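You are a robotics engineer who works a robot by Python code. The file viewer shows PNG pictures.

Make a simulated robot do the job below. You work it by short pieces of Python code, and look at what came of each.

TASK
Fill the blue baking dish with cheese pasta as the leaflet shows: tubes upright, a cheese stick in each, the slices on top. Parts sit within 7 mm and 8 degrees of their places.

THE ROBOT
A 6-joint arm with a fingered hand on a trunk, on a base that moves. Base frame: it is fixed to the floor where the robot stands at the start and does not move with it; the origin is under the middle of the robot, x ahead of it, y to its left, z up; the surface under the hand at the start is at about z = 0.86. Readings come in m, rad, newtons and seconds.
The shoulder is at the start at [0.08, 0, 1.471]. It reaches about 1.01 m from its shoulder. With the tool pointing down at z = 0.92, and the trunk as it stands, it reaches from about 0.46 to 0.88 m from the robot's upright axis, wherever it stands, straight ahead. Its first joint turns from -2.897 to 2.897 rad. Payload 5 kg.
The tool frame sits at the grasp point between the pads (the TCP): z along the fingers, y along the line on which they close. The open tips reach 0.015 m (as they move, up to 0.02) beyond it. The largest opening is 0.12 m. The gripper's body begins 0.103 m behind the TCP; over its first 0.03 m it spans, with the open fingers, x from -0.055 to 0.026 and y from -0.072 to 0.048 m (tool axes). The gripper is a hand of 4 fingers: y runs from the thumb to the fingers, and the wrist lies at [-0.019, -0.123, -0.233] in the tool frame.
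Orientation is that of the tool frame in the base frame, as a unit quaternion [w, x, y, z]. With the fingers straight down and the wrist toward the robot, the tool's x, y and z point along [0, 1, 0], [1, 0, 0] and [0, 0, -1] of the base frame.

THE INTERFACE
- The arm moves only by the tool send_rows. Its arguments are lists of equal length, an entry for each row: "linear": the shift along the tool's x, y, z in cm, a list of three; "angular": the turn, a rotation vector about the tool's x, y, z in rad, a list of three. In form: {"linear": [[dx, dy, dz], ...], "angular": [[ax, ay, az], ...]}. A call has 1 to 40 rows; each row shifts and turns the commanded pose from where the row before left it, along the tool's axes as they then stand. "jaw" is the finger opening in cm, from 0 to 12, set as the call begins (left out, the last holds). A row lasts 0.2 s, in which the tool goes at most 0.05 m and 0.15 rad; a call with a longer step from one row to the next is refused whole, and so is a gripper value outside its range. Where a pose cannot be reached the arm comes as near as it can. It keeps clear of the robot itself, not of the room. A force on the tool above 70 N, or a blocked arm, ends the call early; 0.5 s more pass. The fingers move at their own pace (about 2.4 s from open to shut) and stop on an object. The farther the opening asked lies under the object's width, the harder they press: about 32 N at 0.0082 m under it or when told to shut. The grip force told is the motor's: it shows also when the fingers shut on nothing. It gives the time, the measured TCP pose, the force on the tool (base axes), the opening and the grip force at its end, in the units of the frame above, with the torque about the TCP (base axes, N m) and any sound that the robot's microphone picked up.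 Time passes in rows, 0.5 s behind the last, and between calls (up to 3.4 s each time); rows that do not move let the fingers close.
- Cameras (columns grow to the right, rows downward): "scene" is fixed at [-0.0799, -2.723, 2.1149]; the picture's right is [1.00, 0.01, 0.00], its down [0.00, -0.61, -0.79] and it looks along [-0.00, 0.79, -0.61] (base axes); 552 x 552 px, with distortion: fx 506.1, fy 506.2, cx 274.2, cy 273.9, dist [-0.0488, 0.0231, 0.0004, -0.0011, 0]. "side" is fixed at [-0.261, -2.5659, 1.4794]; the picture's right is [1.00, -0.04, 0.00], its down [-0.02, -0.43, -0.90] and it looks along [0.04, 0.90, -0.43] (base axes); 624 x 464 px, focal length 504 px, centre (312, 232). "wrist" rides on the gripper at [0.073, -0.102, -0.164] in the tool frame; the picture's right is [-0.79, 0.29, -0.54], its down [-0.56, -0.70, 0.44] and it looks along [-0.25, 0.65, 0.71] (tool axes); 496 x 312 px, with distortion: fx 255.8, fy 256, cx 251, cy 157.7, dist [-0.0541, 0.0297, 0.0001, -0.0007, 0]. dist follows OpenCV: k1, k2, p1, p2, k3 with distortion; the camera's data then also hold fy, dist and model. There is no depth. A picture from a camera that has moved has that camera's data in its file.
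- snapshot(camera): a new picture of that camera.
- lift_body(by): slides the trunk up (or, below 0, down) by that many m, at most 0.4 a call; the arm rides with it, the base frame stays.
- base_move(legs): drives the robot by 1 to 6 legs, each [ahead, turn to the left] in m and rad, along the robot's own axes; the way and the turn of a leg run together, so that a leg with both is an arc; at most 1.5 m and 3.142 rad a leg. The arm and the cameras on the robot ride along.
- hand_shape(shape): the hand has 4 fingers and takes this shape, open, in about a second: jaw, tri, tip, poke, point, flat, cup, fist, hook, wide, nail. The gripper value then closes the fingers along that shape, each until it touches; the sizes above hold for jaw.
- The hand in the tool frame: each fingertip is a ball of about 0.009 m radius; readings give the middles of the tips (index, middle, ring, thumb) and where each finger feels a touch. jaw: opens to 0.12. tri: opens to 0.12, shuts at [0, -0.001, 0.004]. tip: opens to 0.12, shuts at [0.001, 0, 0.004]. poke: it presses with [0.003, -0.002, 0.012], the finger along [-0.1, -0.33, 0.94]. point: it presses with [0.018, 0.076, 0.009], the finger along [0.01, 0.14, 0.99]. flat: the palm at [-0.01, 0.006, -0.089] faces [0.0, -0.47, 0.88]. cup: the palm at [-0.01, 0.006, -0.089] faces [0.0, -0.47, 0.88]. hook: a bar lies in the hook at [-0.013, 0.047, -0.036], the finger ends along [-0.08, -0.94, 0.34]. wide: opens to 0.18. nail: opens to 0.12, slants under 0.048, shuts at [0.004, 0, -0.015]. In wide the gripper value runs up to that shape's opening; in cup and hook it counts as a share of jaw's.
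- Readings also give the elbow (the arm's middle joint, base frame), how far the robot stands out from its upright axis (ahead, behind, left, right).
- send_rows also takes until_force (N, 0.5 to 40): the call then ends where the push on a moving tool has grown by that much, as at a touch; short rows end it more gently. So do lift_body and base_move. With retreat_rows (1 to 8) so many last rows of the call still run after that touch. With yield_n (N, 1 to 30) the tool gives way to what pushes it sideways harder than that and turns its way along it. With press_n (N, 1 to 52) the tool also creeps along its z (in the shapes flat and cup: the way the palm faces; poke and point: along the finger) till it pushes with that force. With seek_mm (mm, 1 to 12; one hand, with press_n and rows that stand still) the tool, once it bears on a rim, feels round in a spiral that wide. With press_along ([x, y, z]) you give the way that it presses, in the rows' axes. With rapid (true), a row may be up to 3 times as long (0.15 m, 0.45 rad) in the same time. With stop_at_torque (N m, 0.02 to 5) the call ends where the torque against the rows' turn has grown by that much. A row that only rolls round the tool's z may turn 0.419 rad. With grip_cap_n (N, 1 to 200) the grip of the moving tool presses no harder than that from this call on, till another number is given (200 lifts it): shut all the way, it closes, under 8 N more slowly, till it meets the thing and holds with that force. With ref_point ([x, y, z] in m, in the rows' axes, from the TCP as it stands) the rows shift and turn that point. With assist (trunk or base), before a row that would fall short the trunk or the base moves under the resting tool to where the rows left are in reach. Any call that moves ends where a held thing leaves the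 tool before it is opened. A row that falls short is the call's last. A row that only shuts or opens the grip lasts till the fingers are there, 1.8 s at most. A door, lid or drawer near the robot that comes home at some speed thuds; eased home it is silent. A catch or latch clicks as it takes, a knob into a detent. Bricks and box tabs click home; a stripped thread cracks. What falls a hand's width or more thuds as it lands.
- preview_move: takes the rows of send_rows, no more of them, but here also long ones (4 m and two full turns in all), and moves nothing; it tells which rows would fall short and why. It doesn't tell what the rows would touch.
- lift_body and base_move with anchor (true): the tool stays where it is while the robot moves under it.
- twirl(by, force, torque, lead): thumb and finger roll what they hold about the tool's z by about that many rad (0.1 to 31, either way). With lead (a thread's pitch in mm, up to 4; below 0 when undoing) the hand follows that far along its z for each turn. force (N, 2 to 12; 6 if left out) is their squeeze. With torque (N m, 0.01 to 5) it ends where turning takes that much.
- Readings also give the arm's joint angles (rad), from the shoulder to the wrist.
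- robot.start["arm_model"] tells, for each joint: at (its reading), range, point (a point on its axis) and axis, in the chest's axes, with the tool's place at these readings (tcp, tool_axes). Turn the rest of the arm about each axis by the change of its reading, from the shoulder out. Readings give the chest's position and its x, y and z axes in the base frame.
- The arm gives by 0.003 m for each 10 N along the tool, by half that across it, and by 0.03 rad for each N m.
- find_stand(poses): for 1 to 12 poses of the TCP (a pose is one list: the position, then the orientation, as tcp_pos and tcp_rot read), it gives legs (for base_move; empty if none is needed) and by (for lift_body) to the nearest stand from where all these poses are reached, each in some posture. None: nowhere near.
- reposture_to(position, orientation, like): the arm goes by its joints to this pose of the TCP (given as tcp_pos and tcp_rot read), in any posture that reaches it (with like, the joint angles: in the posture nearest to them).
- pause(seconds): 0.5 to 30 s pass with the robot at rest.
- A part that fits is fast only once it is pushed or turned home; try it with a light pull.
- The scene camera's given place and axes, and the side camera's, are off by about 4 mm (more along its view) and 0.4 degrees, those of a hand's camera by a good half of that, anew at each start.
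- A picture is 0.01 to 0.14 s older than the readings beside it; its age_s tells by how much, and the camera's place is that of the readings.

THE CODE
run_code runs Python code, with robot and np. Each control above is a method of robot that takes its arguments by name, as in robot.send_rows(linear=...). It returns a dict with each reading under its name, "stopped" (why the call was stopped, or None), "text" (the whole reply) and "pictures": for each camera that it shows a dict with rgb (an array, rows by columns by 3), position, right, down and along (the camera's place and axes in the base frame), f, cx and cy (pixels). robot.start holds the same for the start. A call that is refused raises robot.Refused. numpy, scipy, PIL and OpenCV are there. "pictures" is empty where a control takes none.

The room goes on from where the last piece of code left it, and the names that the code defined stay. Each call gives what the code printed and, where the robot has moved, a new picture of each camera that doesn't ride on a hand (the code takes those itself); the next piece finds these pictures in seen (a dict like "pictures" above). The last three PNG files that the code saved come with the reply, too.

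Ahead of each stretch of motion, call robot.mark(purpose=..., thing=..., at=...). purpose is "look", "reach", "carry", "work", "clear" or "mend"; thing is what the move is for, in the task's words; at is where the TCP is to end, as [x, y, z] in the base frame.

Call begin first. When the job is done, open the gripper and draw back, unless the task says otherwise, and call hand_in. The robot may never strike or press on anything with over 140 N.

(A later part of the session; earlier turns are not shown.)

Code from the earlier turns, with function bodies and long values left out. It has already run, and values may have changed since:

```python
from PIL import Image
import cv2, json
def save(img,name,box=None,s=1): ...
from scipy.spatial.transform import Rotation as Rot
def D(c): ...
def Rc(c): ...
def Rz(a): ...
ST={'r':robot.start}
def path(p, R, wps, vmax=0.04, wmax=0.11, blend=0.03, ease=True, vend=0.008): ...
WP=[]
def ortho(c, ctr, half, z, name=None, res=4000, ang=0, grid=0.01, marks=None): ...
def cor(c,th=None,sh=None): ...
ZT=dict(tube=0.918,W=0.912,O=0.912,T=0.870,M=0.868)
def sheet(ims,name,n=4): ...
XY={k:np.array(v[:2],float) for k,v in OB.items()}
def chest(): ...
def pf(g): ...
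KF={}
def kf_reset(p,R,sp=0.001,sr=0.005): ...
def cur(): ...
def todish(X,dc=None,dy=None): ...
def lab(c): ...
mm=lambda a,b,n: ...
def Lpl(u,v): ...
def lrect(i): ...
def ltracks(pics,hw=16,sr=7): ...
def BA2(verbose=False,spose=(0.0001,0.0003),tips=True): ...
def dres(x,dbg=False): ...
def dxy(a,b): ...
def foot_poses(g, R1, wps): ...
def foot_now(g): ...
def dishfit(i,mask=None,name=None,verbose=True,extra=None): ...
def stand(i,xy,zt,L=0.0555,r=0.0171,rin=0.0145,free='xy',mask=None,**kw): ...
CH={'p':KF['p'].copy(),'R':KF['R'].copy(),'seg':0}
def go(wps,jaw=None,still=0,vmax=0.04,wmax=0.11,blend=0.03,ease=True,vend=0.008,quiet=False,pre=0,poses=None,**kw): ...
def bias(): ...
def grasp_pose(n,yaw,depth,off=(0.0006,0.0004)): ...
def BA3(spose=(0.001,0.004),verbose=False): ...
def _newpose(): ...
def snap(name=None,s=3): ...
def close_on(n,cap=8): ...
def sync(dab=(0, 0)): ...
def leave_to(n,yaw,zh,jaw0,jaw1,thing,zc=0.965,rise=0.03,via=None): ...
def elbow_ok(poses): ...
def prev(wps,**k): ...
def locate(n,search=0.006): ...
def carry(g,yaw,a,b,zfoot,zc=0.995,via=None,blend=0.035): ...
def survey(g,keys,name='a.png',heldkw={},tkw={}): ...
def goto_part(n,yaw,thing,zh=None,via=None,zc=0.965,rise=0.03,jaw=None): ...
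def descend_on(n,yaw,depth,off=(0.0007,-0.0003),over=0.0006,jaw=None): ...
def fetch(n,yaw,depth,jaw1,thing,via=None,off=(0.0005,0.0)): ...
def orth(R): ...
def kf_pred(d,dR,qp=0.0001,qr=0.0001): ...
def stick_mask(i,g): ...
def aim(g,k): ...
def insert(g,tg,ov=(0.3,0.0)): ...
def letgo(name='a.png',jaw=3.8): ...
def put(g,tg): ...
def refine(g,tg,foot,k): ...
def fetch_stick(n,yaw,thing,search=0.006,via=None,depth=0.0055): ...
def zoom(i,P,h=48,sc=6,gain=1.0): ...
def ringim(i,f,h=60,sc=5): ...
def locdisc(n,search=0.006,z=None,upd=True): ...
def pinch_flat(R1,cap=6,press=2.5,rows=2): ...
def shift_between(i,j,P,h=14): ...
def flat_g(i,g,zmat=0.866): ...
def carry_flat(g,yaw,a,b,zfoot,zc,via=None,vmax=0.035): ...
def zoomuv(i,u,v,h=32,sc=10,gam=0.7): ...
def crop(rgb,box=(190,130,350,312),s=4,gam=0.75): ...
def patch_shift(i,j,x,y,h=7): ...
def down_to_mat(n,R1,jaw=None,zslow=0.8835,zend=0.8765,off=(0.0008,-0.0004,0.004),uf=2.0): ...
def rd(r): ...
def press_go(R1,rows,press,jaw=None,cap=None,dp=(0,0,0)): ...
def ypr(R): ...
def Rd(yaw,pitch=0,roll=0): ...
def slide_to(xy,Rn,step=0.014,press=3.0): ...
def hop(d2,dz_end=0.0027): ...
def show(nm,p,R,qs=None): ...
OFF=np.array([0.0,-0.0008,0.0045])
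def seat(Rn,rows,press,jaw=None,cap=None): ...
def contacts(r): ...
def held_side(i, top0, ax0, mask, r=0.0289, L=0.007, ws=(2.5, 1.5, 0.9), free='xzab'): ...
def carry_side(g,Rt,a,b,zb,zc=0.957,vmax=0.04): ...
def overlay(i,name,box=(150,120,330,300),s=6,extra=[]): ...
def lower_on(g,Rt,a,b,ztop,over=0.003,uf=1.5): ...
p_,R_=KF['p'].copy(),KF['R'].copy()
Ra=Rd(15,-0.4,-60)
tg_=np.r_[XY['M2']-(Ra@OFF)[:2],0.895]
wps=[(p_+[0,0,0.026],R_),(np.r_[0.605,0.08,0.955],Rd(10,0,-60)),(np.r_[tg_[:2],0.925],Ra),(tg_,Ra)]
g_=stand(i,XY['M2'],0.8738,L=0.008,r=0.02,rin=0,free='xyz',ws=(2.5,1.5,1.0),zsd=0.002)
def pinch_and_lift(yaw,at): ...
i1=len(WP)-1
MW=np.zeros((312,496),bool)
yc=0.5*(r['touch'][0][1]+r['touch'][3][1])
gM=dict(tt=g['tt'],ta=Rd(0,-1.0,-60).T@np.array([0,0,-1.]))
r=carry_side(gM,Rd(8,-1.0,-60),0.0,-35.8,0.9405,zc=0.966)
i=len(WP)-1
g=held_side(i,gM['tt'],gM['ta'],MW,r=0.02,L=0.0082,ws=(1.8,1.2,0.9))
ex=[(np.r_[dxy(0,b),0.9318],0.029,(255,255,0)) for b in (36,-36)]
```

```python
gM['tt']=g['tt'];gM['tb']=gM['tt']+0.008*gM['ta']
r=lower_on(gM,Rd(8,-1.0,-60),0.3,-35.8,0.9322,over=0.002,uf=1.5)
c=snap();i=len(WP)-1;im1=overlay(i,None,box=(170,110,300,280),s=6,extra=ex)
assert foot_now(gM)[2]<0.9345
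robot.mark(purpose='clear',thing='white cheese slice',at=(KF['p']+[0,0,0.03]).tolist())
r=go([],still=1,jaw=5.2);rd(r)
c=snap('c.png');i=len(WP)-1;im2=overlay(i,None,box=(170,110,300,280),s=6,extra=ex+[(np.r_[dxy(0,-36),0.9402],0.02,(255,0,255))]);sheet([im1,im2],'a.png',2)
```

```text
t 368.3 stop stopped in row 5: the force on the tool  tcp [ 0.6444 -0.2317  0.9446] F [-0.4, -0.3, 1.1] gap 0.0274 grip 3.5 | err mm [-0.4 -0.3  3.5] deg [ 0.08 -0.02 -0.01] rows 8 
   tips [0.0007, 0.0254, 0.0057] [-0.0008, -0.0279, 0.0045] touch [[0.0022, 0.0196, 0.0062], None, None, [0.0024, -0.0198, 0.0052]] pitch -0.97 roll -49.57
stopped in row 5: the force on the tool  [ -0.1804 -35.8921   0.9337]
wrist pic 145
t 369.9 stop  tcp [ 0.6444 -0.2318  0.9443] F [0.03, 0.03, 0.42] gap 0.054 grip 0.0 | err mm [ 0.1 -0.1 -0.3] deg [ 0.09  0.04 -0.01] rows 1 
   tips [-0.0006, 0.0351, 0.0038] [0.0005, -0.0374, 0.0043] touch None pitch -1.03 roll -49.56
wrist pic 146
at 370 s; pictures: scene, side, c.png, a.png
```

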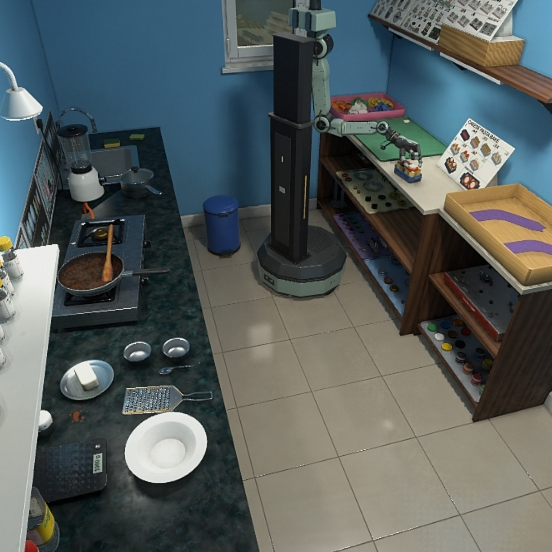

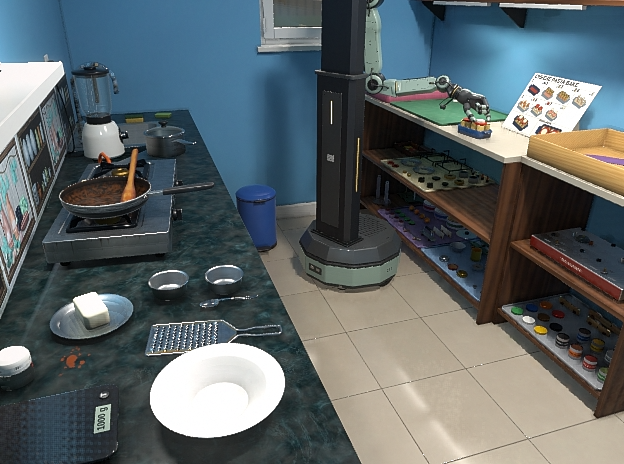

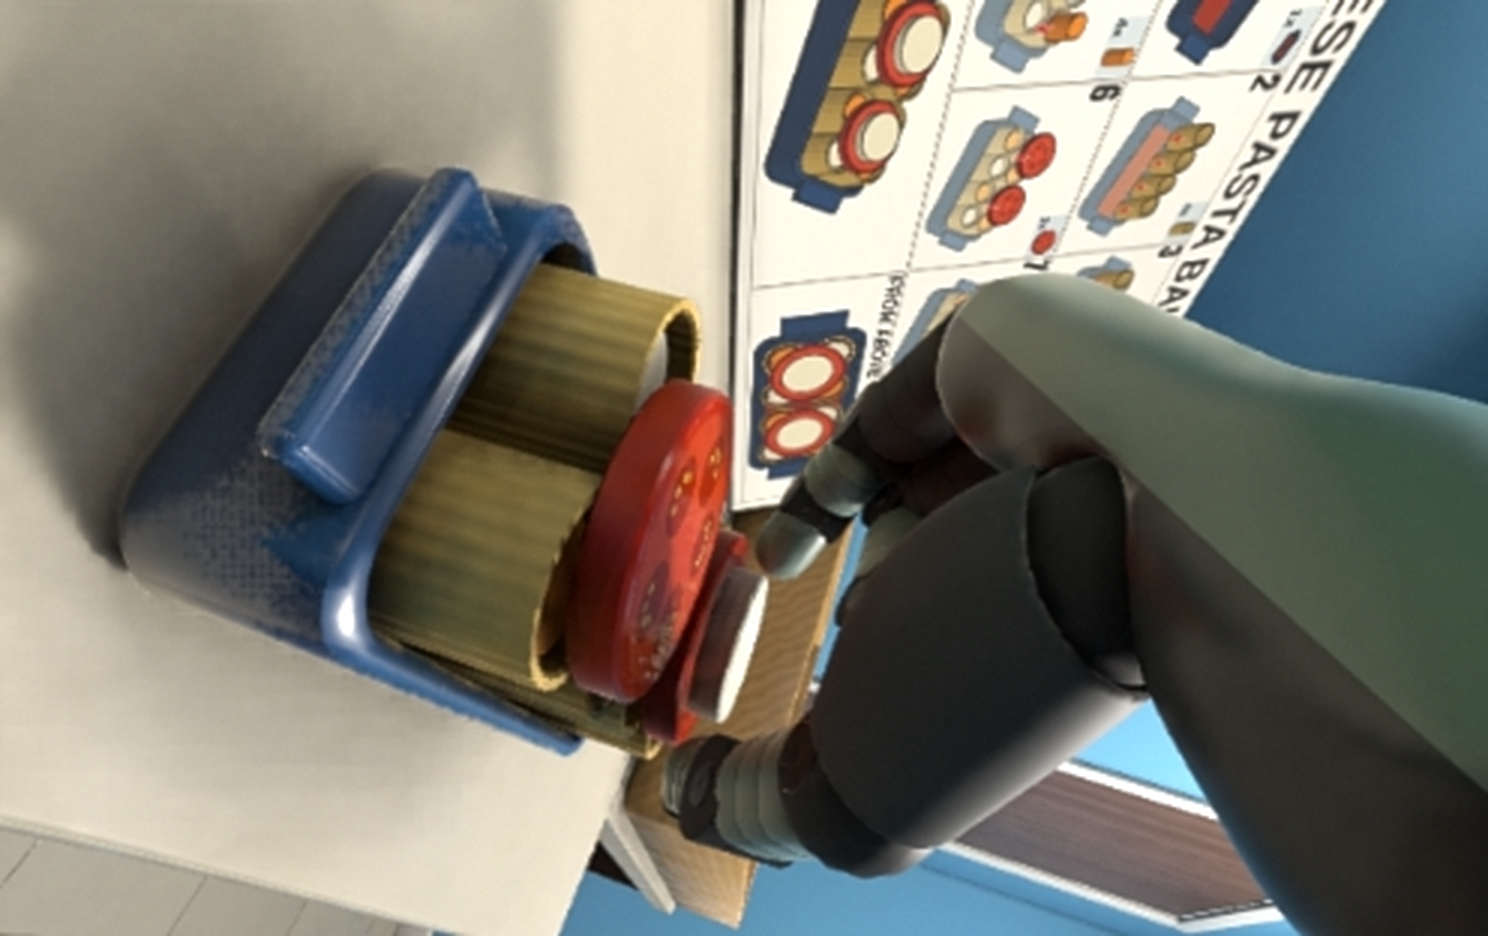

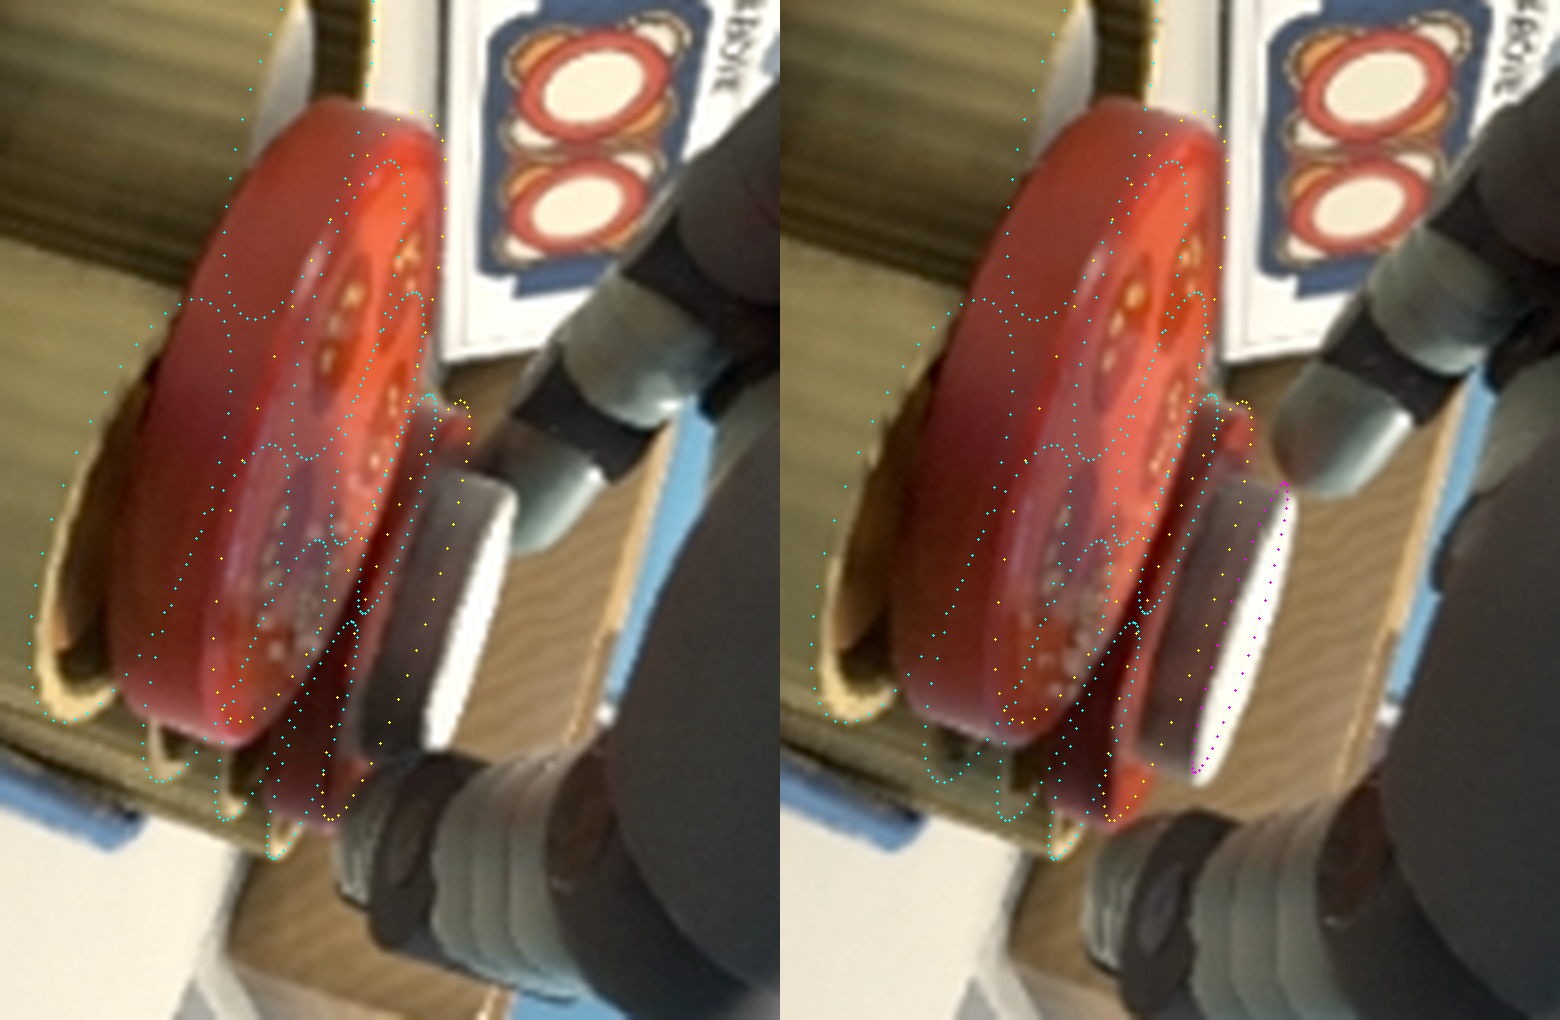

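```python
for j in (41,42,43,47,48,49):
    g_=stand(j,[0.793,0.608],0.8742,L=0.008,r=0.02,rin=0,free='xy',ws=(3,1.5,1.0));print(j,g_['top'],g_['n'],round(g_['rms'],2),np.round(WP[j]['position'],2))
XY['M1']=np.array([0.7925,0.6078])
sheet([ortho(cor(WP[j]),XY['M1'],(0.13,0.13),z,ang=15.3,res=3000,marks=[(*XY['M1'],0.02)]) for j,z in ((48,0.876),(42,0.876))],'a.png',2)
ch=chest();qn=np.array(ST['r']['joint angles'])
for dz in (0.08,0.12,0.16):
    for yaw in (75,85,95,105):
        show('M1 dz %.2f yaw %d'%(dz,yaw),np.r_[XY['M1'],0.875+dz],Rd(yaw,0,-60),qs=[0.1,0.8,0,0.7,-0.5,-0.5,0])
```

```text
41 [0.7927 0.6077 0.8742] [14, 16, 21, 24, 20] 0.11 [0.6  0.51 1.12]
42 [0.7921 0.6074 0.8742] [10, 16, 23, 24, 19] 0.11 [0.6  0.51 1.08]
43 [0.7921 0.6074 0.8742] [11, 16, 23, 24, 19] 0.2 [0.6  0.51 1.08]
47 [0.7924 0.6075 0.8742] [16, 16, 19, 24, 20] 0.11 [0.62 0.56 1.12]
48 [0.7915 0.6077 0.8742] [15, 16, 21, 24, 20] 0.2 [0.62 0.56 1.08]
49 [0.7915 0.6077 0.8742] [14, 16, 18, 24, 20] 0.21 [0.62 0.56 1.08]
M1 dz 0.08 yaw 75 q [-0.08  0.73  0.    0.63 -0.97 -0.4  -0.16] e 0.0 elbow ahead 0.38 elbow [0.35 0.3  1.19] wrist [0.58 0.54 1.09]
M1 dz 0.08 yaw 85 q [-0.02  0.66  0.    0.77 -0.39 -0.3  -0.82] e 0.0 elbow ahead 0.36 elbow [0.35 0.28 1.17] wrist [0.59 0.5  1.09]
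M1 dz 0.08 yaw 95 q [ 0.04  0.64  0.    0.82  0.36 -0.32 -1.62] e 0.0 elbow ahead 0.352 elbow [0.35 0.26 1.17] wrist [0.61 0.47 1.09]
M1 dz 0.08 yaw 105 q [ 0.11  0.65  0.    0.79 -2.3   0.44  0.96] e 0.0 elbow ahead 0.356 elbow [0.37 0.25 1.17] wrist [0.64 0.44 1.09]
M1 dz 0.12 yaw 75 q [-0.08  0.69  0.    0.84 -0.72 -0.5  -0.43] e 0.0 elbow ahead 0.368 elbow [0.34 0.29 1.18] wrist [0.58 0.54 1.13]
M1 dz 0.12 yaw 85 q [-0.02  0.63  0.    0.94 -0.27 -0.43 -0.94] e 0.0 elbow ahead 0.351 elbow [0.34 0.27 1.17] wrist [0.59 0.5  1.13]
M1 dz 0.12 yaw 95 q [ 0.04  0.61  0.    0.98  0.25 -0.45 -1.51] e 0.0 elbow ahead 0.345 elbow [0.35 0.25 1.16] wrist [0.61 0.47 1.13]
M1 dz 0.12 yaw 105 q [ 0.11  0.62  0.    0.96  0.67 -0.55 -1.97] e 0.0 elbow ahead 0.347 elbow [0.36 0.24 1.16] wrist [0.64 0.44 1.13]
M1 dz 0.16 yaw 75 q [-0.08  0.68  0.    0.98 -0.59 -0.61 -0.58] e 0.0 elbow ahead 0.364 elbow [0.34 0.29 1.18] wrist [0.58 0.54 1.17]
M1 dz 0.16 yaw 85 q [-0.02  0.63  0.    1.07 -0.21 -0.55 -1.01] e 0.0 elbow ahead 0.35 elbow [0.34 0.27 1.16] wrist [0.59 0.5  1.17]
M1 dz 0.16 yaw 95 q [ 0.04  0.61  0.    1.11  0.2  -0.56 -1.46] e 0.0 elbow ahead 0.344 elbow [0.35 0.25 1.16] wrist [0.61 0.47 1.17]
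M1 dz 0.16 yaw 105 q [ 0.11  0.62  0.    1.09  0.56 -0.65 -1.85] e 0.0 elbow ahead 0.346 elbow [0.36 0.24 1.16] wrist [0.64 0.44 1.17]
at 370 s; pictures: a.png
```

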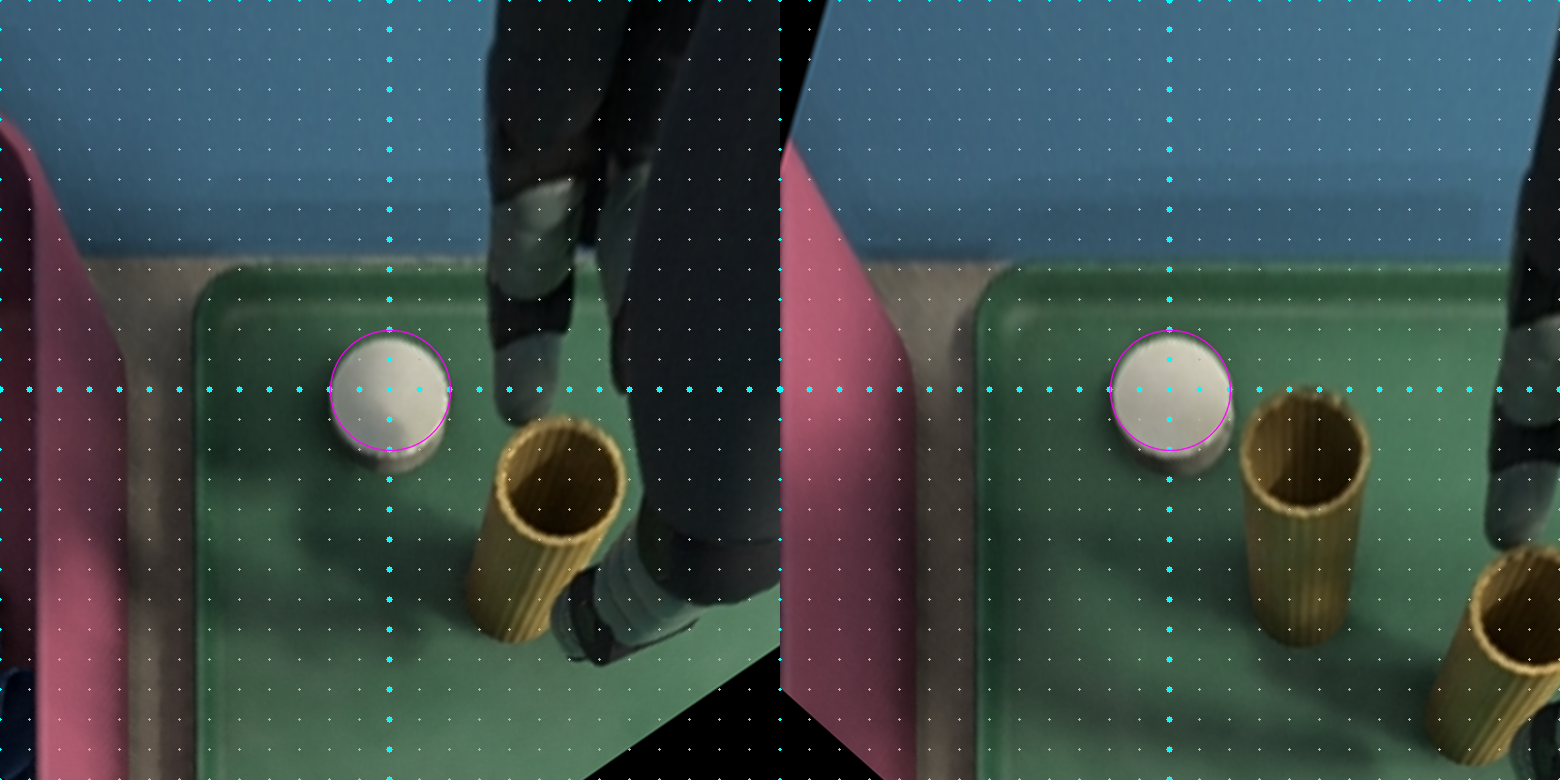

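```python
print(cur(), XY['M1'])
```

```text
(array([ 0.6444, -0.2318,  0.9443]), array([[-0.0851,  0.9901,  0.1114],
       [ 0.4945,  0.1391, -0.858 ],
       [-0.865 , -0.0179, -0.5014]])) [0.7925 0.6078]
at 370 s; pictures: none, as the robot has not moved
```

```python
a=robot.snapshot(camera='scene')['pictures']['scene'];b=robot.snapshot(camera='side')['pictures']['side']
save(a['rgb'],'a.png',None,2);save(b['rgb'],'b.png',None,2)
print(ST['r']['text'])
print(XY)
print(ch,qn)
```

```text
t: 369.9
tcp_pos: [0.6444, -0.2314, 0.9445]
tcp_rot: [0.371, 0.565, 0.657, -0.332]
ft_force: [1.1, 0.1, -0.2]
mean force: [0.03, 0.03, 0.42]
wrist_torque: [0.01, 0.01, 0.02]
finger_gap: 0.054
grip_force: 0.0
shape: tip
fingertips: [[-0.0006, 0.0351, 0.0038], [-0.012, -0.0051, -0.0568], [-0.0334, -0.0083, -0.0664], [0.0005, -0.0374, 0.0043]]
joint angles: [1.114, 0.009, 0.0, 1.723, -0.506, -0.67, -0.695]
elbow: [0.1836, 0.0669, 1.0646]
joints allow a turn about the tool's z of: [0.175, -3.142]
trunk travel left (down, up): [-0.75, 0.09]
robot x, y, heading: [0.0848, 0.0311, 0.73]
stands out: [0.338, 0.296, 0.338, 0.607]
chest position: [0.0831, 0.032, 1.4708]
chest axes: [[0.7453, 0.6667, 0.0], [-0.6667, 0.7453, 0.0001], [0.0001, -0.0001, 1.0]]
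{'A': array([0.743 , 0.5491]), 'B': array([0.7194, 0.4799]), 'C': array([0.6523, 0.478 ]), 'D': array([0.5804, 0.4375]), 'E': array([0.5294, 0.5   ]), 'F': array([0.7704, 0.3291]), 'G': array([0.5907, 0.2723]), 'H': array([0.4439, 0.3309]), 'W1': array([0.8356, 0.4047]), 'W2': array([0.8372, 0.1566]), 'W3': array([0.5669, 0.0319]), 'W4': array([0.4874, 0.1493]), 'O1': array([0.9029, 0.1319]), 'O2': array([0.7968, 0.1095]), 'O3': array([0.7261, 0.1039]), 'O4': array([0.534 , 0.5728]), 'T1': array([0.6357, 0.302 ]), 'T2': array([0.5101, 0.2287]), 'M1': array([0.7925, 0.6078]), 'M2': array([0.5944, 0.339 ]), 'dish': array([ 0.63, -0.21]), 't02': array([ 0.6525, -0.2108])}
{'chest': [0.0831, 0.032, 1.4708], 'hd': np.float64(0.7297898309730841)} [ 1.114  0.009  0.     1.723 -0.506 -0.67  -0.695]
at 370 s; pictures: a.png, b.png
```

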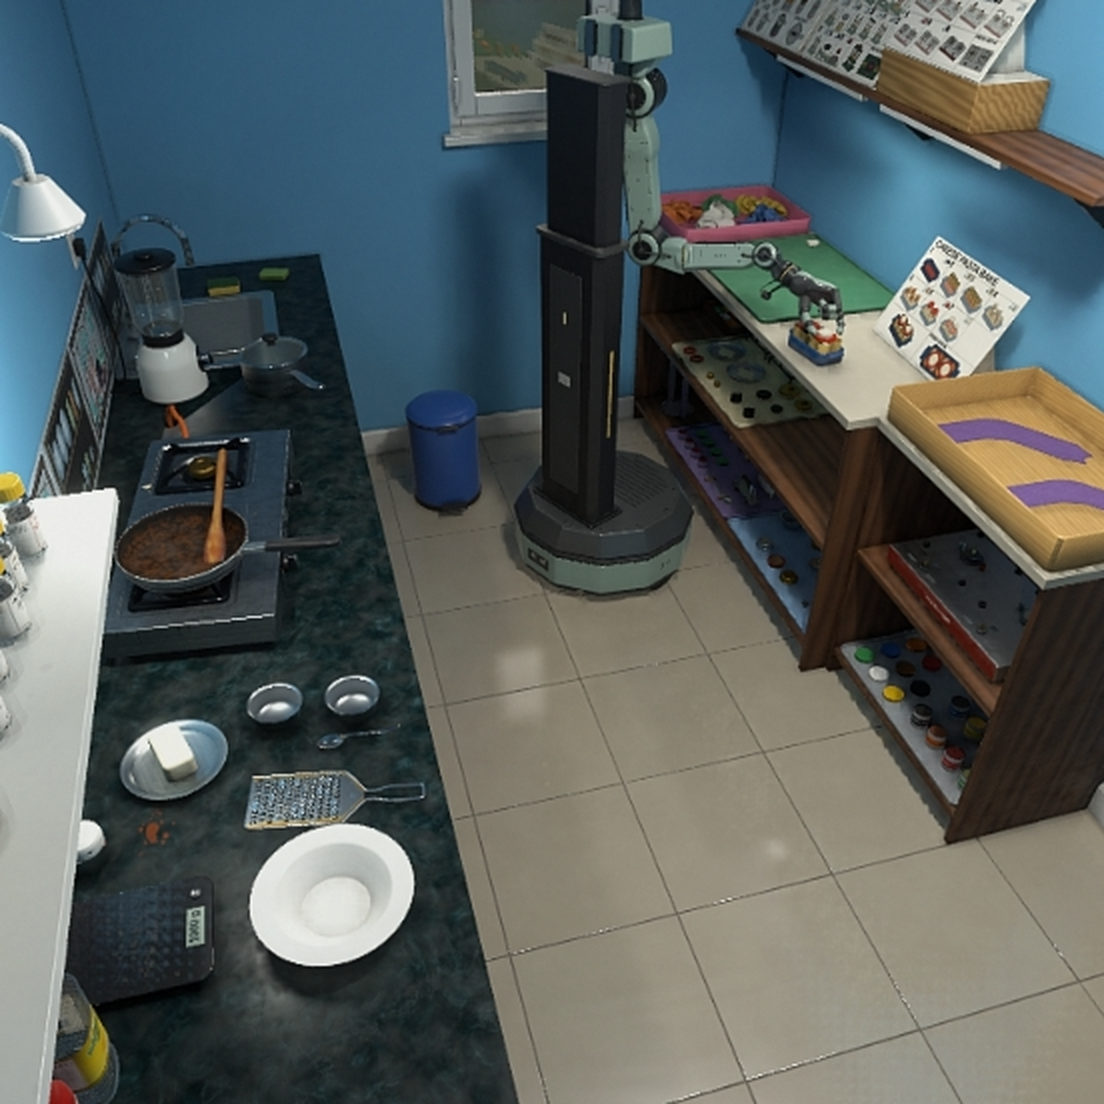

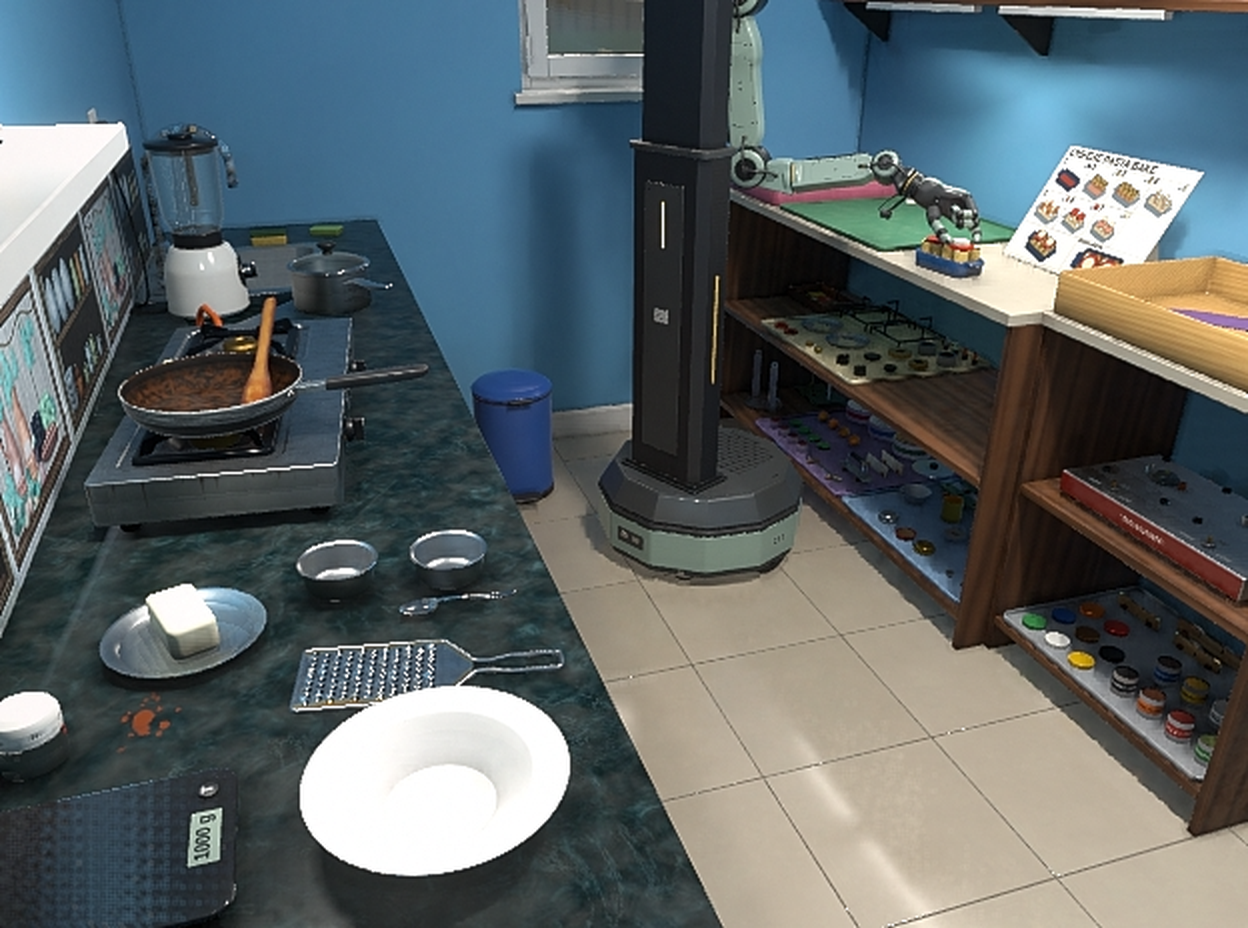

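```python
qn=np.array(ST['r']['joint angles']);ch=chest();print(ch)
OFF=(0,-0.0008,0.0045)
for yaw in (90,95,100):
  Ra=Rd(yaw,-0.4,-60);xy=XY['M1']-(Ra@OFF)[:2]
  for dz in (0.09,0.10,0.12):
    show(f'yaw {yaw} dz {dz} low',np.r_[xy,0.8735+dz],Ra)
Ra=Rd(97,-0.4,-60);xy=XY['M1']-(Ra@OFF)[:2]
p0,Rs=KF['p'].copy(),KF['R'].copy()
wps=[(p0+[0,0,0.05],Rs),([0.735,0.10,1.005],Rd(38,-0.5,-60)),(np.r_[xy,1.005],Ra)]
P=path(p0,Rs,wps,blend=0.022)
q=qn
for p_,R_ in P:
    q=show(np.round(p_,3),p_,R_,q)
prev(wps,blend=0.022)
print([ (k,len(v)) if hasattr(v,'__len__') else k for k,v in ST.items()])
```

```text
{'chest': [0.0831, 0.032, 1.4708], 'hd': np.float64(0.7297898309730841)}
yaw 90 dz 0.09 low q [ 0.01  0.63  0.    0.86 -0.03 -0.33 -1.21] e 0.0 elbow ahead 0.35 elbow [0.35 0.26 1.16] wrist [0.6  0.49 1.1 ]
yaw 90 dz 0.1 low q [ 0.01  0.62  0.    0.9  -0.03 -0.37 -1.21] e 0.0 elbow ahead 0.348 elbow [0.34 0.26 1.16] wrist [0.6  0.49 1.11]
yaw 90 dz 0.12 low q [ 0.01  0.61  0.    0.98 -0.02 -0.44 -1.22] e 0.0 elbow ahead 0.345 elbow [0.34 0.26 1.16] wrist [0.6  0.49 1.13]
yaw 95 dz 0.09 low q [ 0.04  0.62  0.    0.88  0.29 -0.36 -1.56] e 0.0 elbow ahead 0.347 elbow [0.35 0.26 1.16] wrist [0.61 0.47 1.1 ]
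yaw 95 dz 0.1 low q [ 0.04  0.61  0.    0.92  0.27 -0.39 -1.53] e 0.0 elbow ahead 0.345 elbow [0.35 0.25 1.16] wrist [0.61 0.47 1.11]
yaw 95 dz 0.12 low q [ 0.04  0.6   0.    0.99  0.23 -0.45 -1.49] e 0.0 elbow ahead 0.343 elbow [0.35 0.25 1.16] wrist [0.61 0.47 1.13]
yaw 100 dz 0.09 low q [ 0.07  0.62  0.    0.88  0.56 -0.41 -1.86] e 0.0 elbow ahead 0.347 elbow [0.35 0.25 1.16] wrist [0.62 0.45 1.1 ]
yaw 100 dz 0.1 low q [ 0.07  0.61  0.    0.92  0.52 -0.44 -1.81] e 0.0 elbow ahead 0.345 elbow [0.35 0.25 1.16] wrist [0.62 0.45 1.11]
yaw 100 dz 0.12 low q [ 0.07  0.6   0.    0.99  0.46 -0.49 -1.74] e 0.0 elbow ahead 0.342 elbow [0.35 0.25 1.16] wrist [0.62 0.45 1.13]
[ 0.644 -0.232  0.957] q [ 1.11  0.01  0.    1.76 -0.49 -0.7  -0.72] e 0.0 elbow ahead 0.099 elbow [0.18 0.07 1.06] wrist [ 0.5  -0.06  1.09]
[ 0.645 -0.231  0.98 ] q [ 1.11  0.02  0.    1.82 -0.46 -0.76 -0.77] e 0.0 elbow ahead 0.1 elbow [0.18 0.07 1.06] wrist [ 0.5  -0.06  1.12]
[ 0.65  -0.211  0.995] q [ 1.07  0.01  0.    1.87 -0.44 -0.8  -0.79] e 0.0 elbow ahead 0.1 elbow [0.18 0.07 1.06] wrist [ 0.5  -0.04  1.13]
[ 0.66  -0.173  0.996] q [ 1.   -0.01  0.    1.9  -0.45 -0.81 -0.78] e 0.0 elbow ahead 0.098 elbow [0.18 0.08 1.06] wrist [ 0.5  -0.01  1.13]
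[ 0.671 -0.135  0.998] q [ 0.93 -0.02  0.    1.91 -0.47 -0.82 -0.76] e 0.0 elbow ahead 0.097 elbow [0.17 0.08 1.06] wrist [0.5  0.01 1.13]
[ 0.681 -0.096  0.999] q [ 0.85 -0.03  0.    1.92 -0.48 -0.83 -0.74] e 0.0 elbow ahead 0.097 elbow [0.17 0.08 1.06] wrist [0.5  0.04 1.13]
[ 0.692 -0.058  1.   ] q [ 0.77 -0.03  0.    1.93 -0.5  -0.84 -0.73] e 0.0 elbow ahead 0.099 elbow [0.17 0.08 1.06] wrist [0.5  0.07 1.14]
[ 0.702 -0.02   1.001] q [ 0.7  -0.02  0.    1.92 -0.51 -0.85 -0.72] e 0.0 elbow ahead 0.103 elbow [0.17 0.09 1.06] wrist [0.51 0.1  1.14]
[0.713 0.019 1.002] q [ 0.63 -0.01  0.    1.91 -0.52 -0.85 -0.7 ] e 0.0 elbow ahead 0.109 elbow [0.18 0.09 1.06] wrist [0.51 0.12 1.14]
[0.723 0.057 1.004] q [ 0.56  0.01  0.    1.89 -0.53 -0.86 -0.7 ] e 0.0 elbow ahead 0.117 elbow [0.19 0.09 1.06] wrist [0.51 0.15 1.14]
[0.733 0.095 1.005] q [ 0.5   0.03  0.    1.87 -0.53 -0.86 -0.69] e 0.0 elbow ahead 0.126 elbow [0.19 0.1  1.07] wrist [0.52 0.17 1.14]
[0.739 0.134 1.005] q [ 0.44  0.05  0.    1.85 -0.51 -0.85 -0.72] e 0.0 elbow ahead 0.133 elbow [0.2  0.1  1.07] wrist [0.52 0.2  1.14]
[0.743 0.174 1.005] q [ 0.39  0.06  0.    1.83 -0.48 -0.83 -0.74] e 0.0 elbow ahead 0.14 elbow [0.2  0.11 1.07] wrist [0.52 0.22 1.14]
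[0.747 0.213 1.005] q [ 0.34  0.09  0.    1.81 -0.45 -0.81 -0.78] e 0.0 elbow ahead 0.149 elbow [0.21 0.11 1.07] wrist [0.52 0.24 1.14]
[0.751 0.253 1.005] q [ 0.3   0.11  0.    1.77 -0.41 -0.79 -0.82] e 0.0 elbow ahead 0.16 elbow [0.22 0.12 1.07] wrist [0.52 0.26 1.14]
[0.755 0.292 1.005] q [ 0.26  0.14  0.    1.73 -0.36 -0.77 -0.86] e 0.0 elbow ahead 0.173 elbow [0.23 0.13 1.07] wrist [0.53 0.28 1.14]
[0.759 0.332 1.005] q [ 0.22  0.18  0.    1.69 -0.31 -0.75 -0.91] e 0.0 elbow ahead 0.188 elbow [0.24 0.14 1.08] wrist [0.53 0.3  1.14]
[0.764 0.371 1.005] q [ 0.19  0.22  0.    1.63 -0.26 -0.72 -0.97] e 0.0 elbow ahead 0.205 elbow [0.25 0.15 1.08] wrist [0.54 0.32 1.14]
[0.768 0.411 1.005] q [ 0.16  0.27  0.    1.57 -0.19 -0.69 -1.04] e 0.0 elbow ahead 0.223 elbow [0.26 0.16 1.09] wrist [0.55 0.35 1.14]
[0.772 0.45  1.005] q [ 0.13  0.32  0.    1.49 -0.12 -0.66 -1.11] e 0.0 elbow ahead 0.243 elbow [0.28 0.18 1.1 ] wrist [0.56 0.37 1.14]
[0.776 0.49  1.005] q [ 0.11  0.38  0.    1.4  -0.04 -0.63 -1.2 ] e 0.0 elbow ahead 0.265 elbow [0.29 0.19 1.11] wrist [0.57 0.39 1.14]
[0.78  0.529 1.005] q [ 0.09  0.44  0.    1.3   0.06 -0.59 -1.3 ] e 0.0 elbow ahead 0.288 elbow [0.31 0.21 1.12] wrist [0.58 0.41 1.14]
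[0.784 0.561 1.005] q [ 0.07  0.5   0.    1.21  0.14 -0.56 -1.4 ] e 0.0 elbow ahead 0.308 elbow [0.32 0.22 1.13] wrist [0.59 0.43 1.14]
[0.786 0.584 1.005] q [ 0.06  0.55  0.    1.13  0.22 -0.53 -1.48] e 0.0 elbow ahead 0.324 elbow [0.33 0.24 1.14] wrist [0.6  0.45 1.14]
[0.788 0.6   1.005] q [ 0.06  0.58  0.    1.07  0.27 -0.51 -1.54] e 0.0 elbow ahead 0.335 elbow [0.34 0.25 1.15] wrist [0.61 0.46 1.14]
[0.789 0.608 1.005] q [ 0.05  0.6   0.    1.03  0.3  -0.5  -1.58] e 0.0 elbow ahead 0.341 elbow [0.35 0.25 1.16] wrist [0.61 0.46 1.14]
preview 26 every row is in reach elbow 0.097 ik 0.0
[('r', 21), ('pose', 2), 'pose_t', ('thing', 18)]
at 370 s; pictures: scene, side
```

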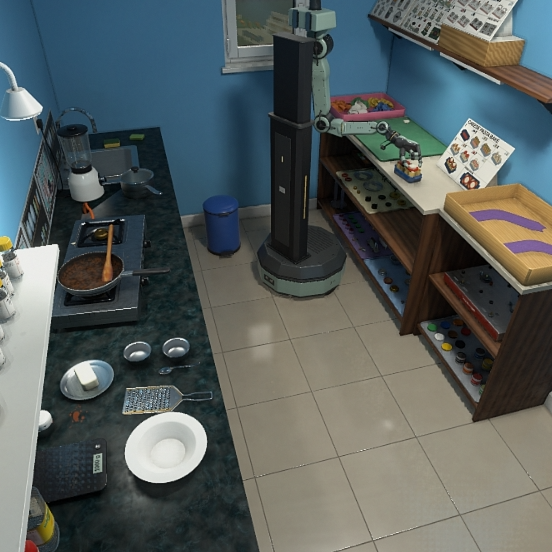

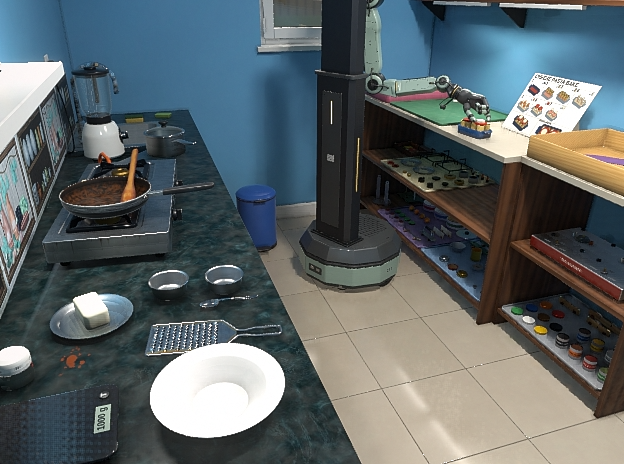

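```python
robot.mark(purpose='reach',thing='white cheese slice',at=[xy[0],xy[1],0.877])
r=go(wps,still=1,blend=0.022);rd(r);print(r['chest position'],r['joint angles'])
c=snap('a.png',2);i=len(WP)-1
g=stand(i,XY['M1'],0.8738,L=0.008,r=0.02,rin=0,free='xy',ws=(3.5,2.0,1.0))
print(g['top'],g['n'],g['rms']);Image.fromarray(g['im']).save('b.png') if isinstance(g['im'],np.ndarray) else g['im'].save('b.png')
ortho(cor(c),XY['M1'],0.13,0.868,'c.png',res=3000,ang=15.3,marks=[(*XY['M1'],0.02)]);
```

```text
t 375.6 stop  tcp [0.7898 0.6088 1.0052] F [0.8, 0.2, 0.4] gap 0.0539 grip 0.0 | err mm [1.3 0.7 0.2] deg [ 0.16 -0.47 -0.24] rows 27 
   tips [-0.0006, 0.0351, 0.0038] [0.0005, -0.0374, 0.0043] touch None pitch -0.3 roll -49.86
[0.083, 0.032, 1.4708] [0.049, 0.602, 0.0, 1.026, 0.295, -0.489, -1.566]
wrist pic 147
[0.7926 0.6064 0.8738] [4, 16, 24, 24, 19] 0.18206098050336658
at 376 s; pictures: scene, side, a.png, b.png, c.png
```

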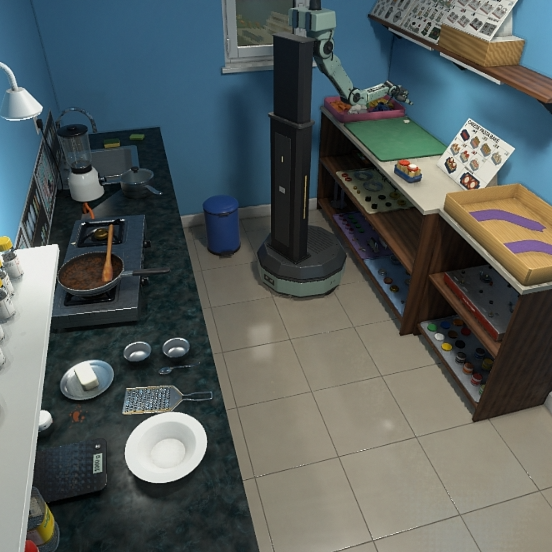

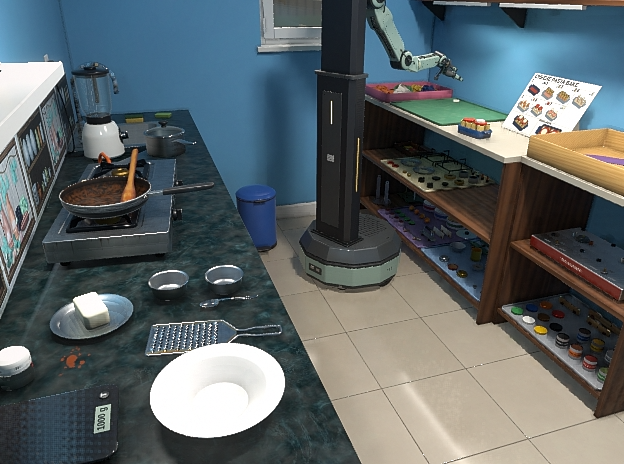

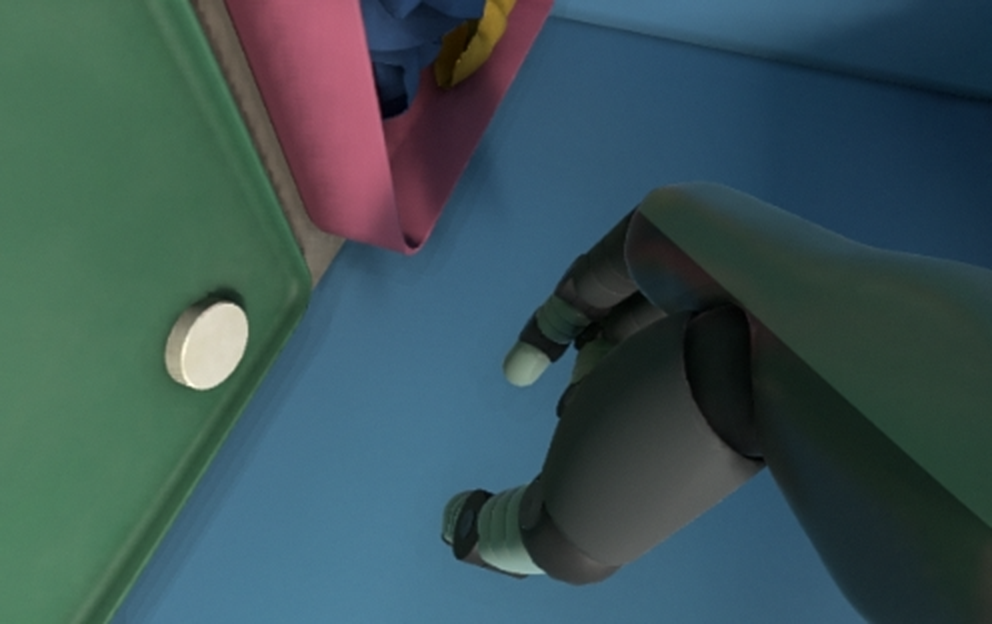

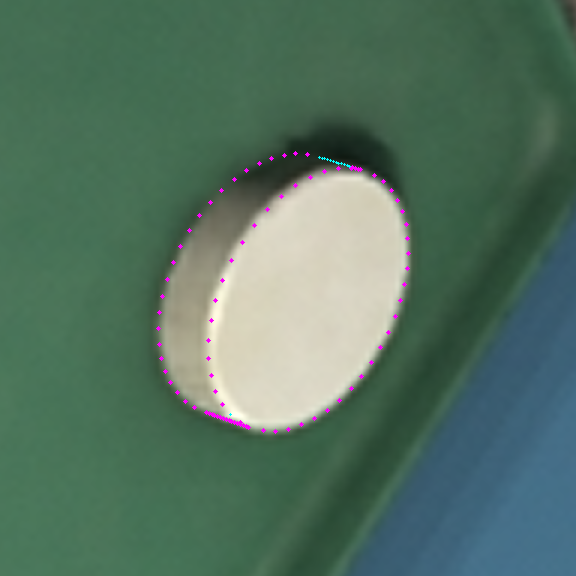

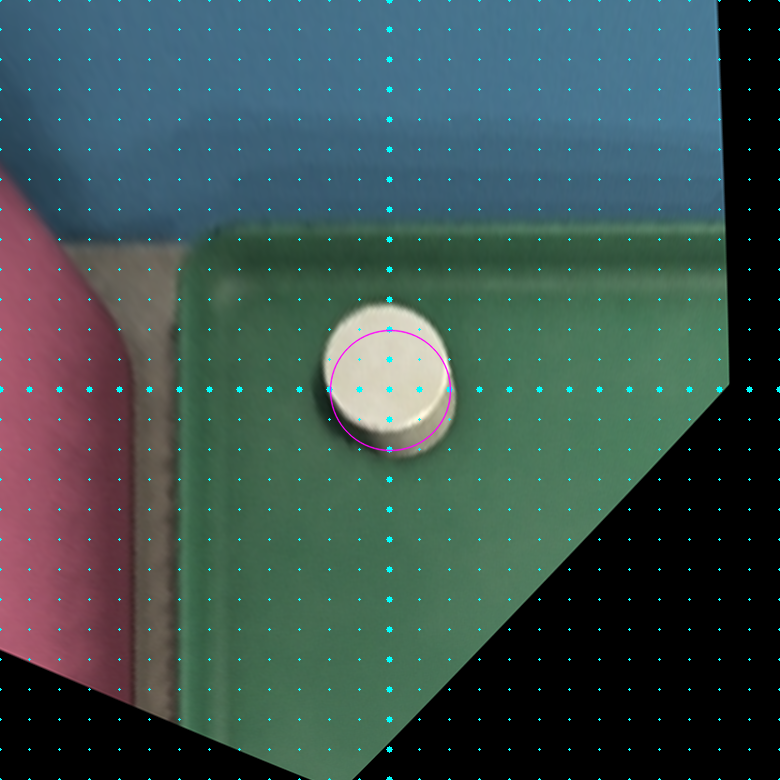

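```python
XY['M1']=np.array([0.7926,0.6066])
cc=cor(WP[147])
def rayw(c,uv):
    K=np.array([[c['f'],0,c['cx']],[0,c.get('fy',c['f']),c['cy']],[0,0,1.]]);n=cv2.undistortPoints(np.array([[uv]],float),K,np.array(D(c),float))[0,0]
    return Rc(c)@np.r_[n,1]
for uv in [(180.5,5),(188,55),(198,110),(204,125),(116,5),(153,105)]:
    d=rayw(cc,uv);o=[]
    for z in (0.86,0.90,0.92,0.93,0.94,0.95):
        P_=cc['position']+d*(z-cc['position'][2])/d[2];o.append(np.round(1000*(Rz(-15.3)[:2,:2]@(P_[:2]-XY['M1']))).astype(int).tolist())
    print(uv,o)
save(seen['scene']['rgb'],'a.png',(315,75,435,155),8);save(seen['side']['rgb'],'b.png',(355,60,485,130),8)
sc=seen['side']
print(rayw(sc,(452,86)))
```

```text
(180.5, 5) [[-53, 192], [-89, 127], [-107, 94], [-116, 78], [-125, 61], [-133, 45]]
(188, 55) [[8, 188], [-43, 124], [-68, 91], [-81, 75], [-94, 59], [-106, 43]]
(198, 110) [[110, 187], [33, 123], [-5, 91], [-24, 75], [-43, 59], [-62, 43]]
(204, 125) [[158, 197], [70, 131], [26, 97], [4, 80], [-18, 64], [-40, 47]]
(116, 5) [[-95, 97], [-121, 55], [-133, 35], [-139, 24], [-146, 14], [-152, 3]]
(153, 105) [[12, 96], [-40, 54], [-65, 33], [-78, 23], [-91, 13], [-104, 2]]
[ 0.3232  1.0141 -0.1691]
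at 376 s; pictures: a.png, b.png
```

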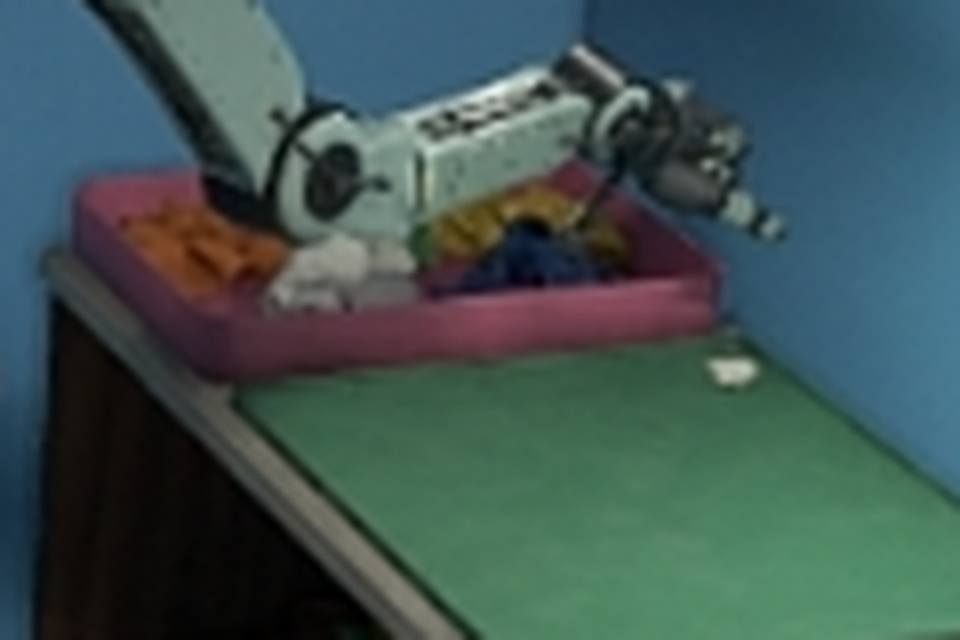

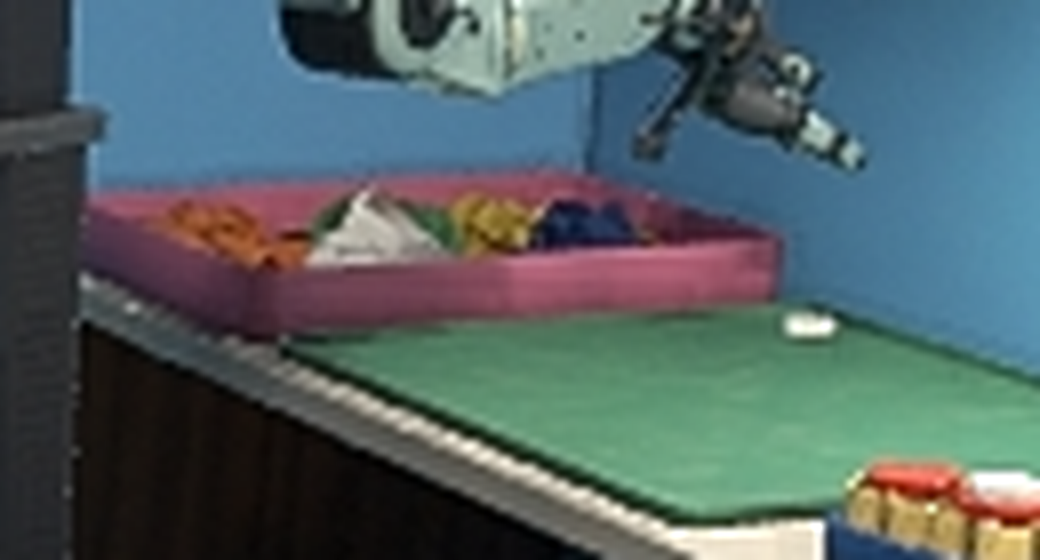

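```python
r=robot.lift_body(by=-0.11);ST['r']=r;print(r['stopped'],r['tcp_pos'],r['chest position'],r['ft_force'],r['joint angles'])
pm,Rm=cur();print(pm,np.degrees(Rot.from_matrix(Rm@KF['R'].T).as_rotvec()))
kf_reset(pm,KF['R'],0.0007,0.002);CH.update(p=KF['p'].copy(),R=KF['R'].copy(),seg=CH['seg']+1)
c=snap('a.png',2);i=len(WP)-1
g=stand(i,XY['M1'],0.8738,L=0.008,r=0.02,rin=0,free='xyz',ws=(2.5,1.5,1.0),zsd=0.002)
print(g['top'],g['n'],g['rms']);Image.fromarray(g['im']).save('b.png') if isinstance(g['im'],np.ndarray) else g['im'].save('b.png')
```

```text
None [0.7893, 0.6092, 0.8973] [0.0826, 0.0311, 1.3613] [0.7, 0.2, 0.2] [0.049, 0.602, 0.0, 1.026, 0.298, -0.489, -1.569]
[0.7897 0.6089 0.8977] [ 0.2962 -0.403  -0.2003]
wrist pic 148
[0.7914 0.6066 0.8755] [13, 16, 23, 24, 19] 0.30281567304381696
at 378 s; pictures: scene, side, a.png, b.png
```

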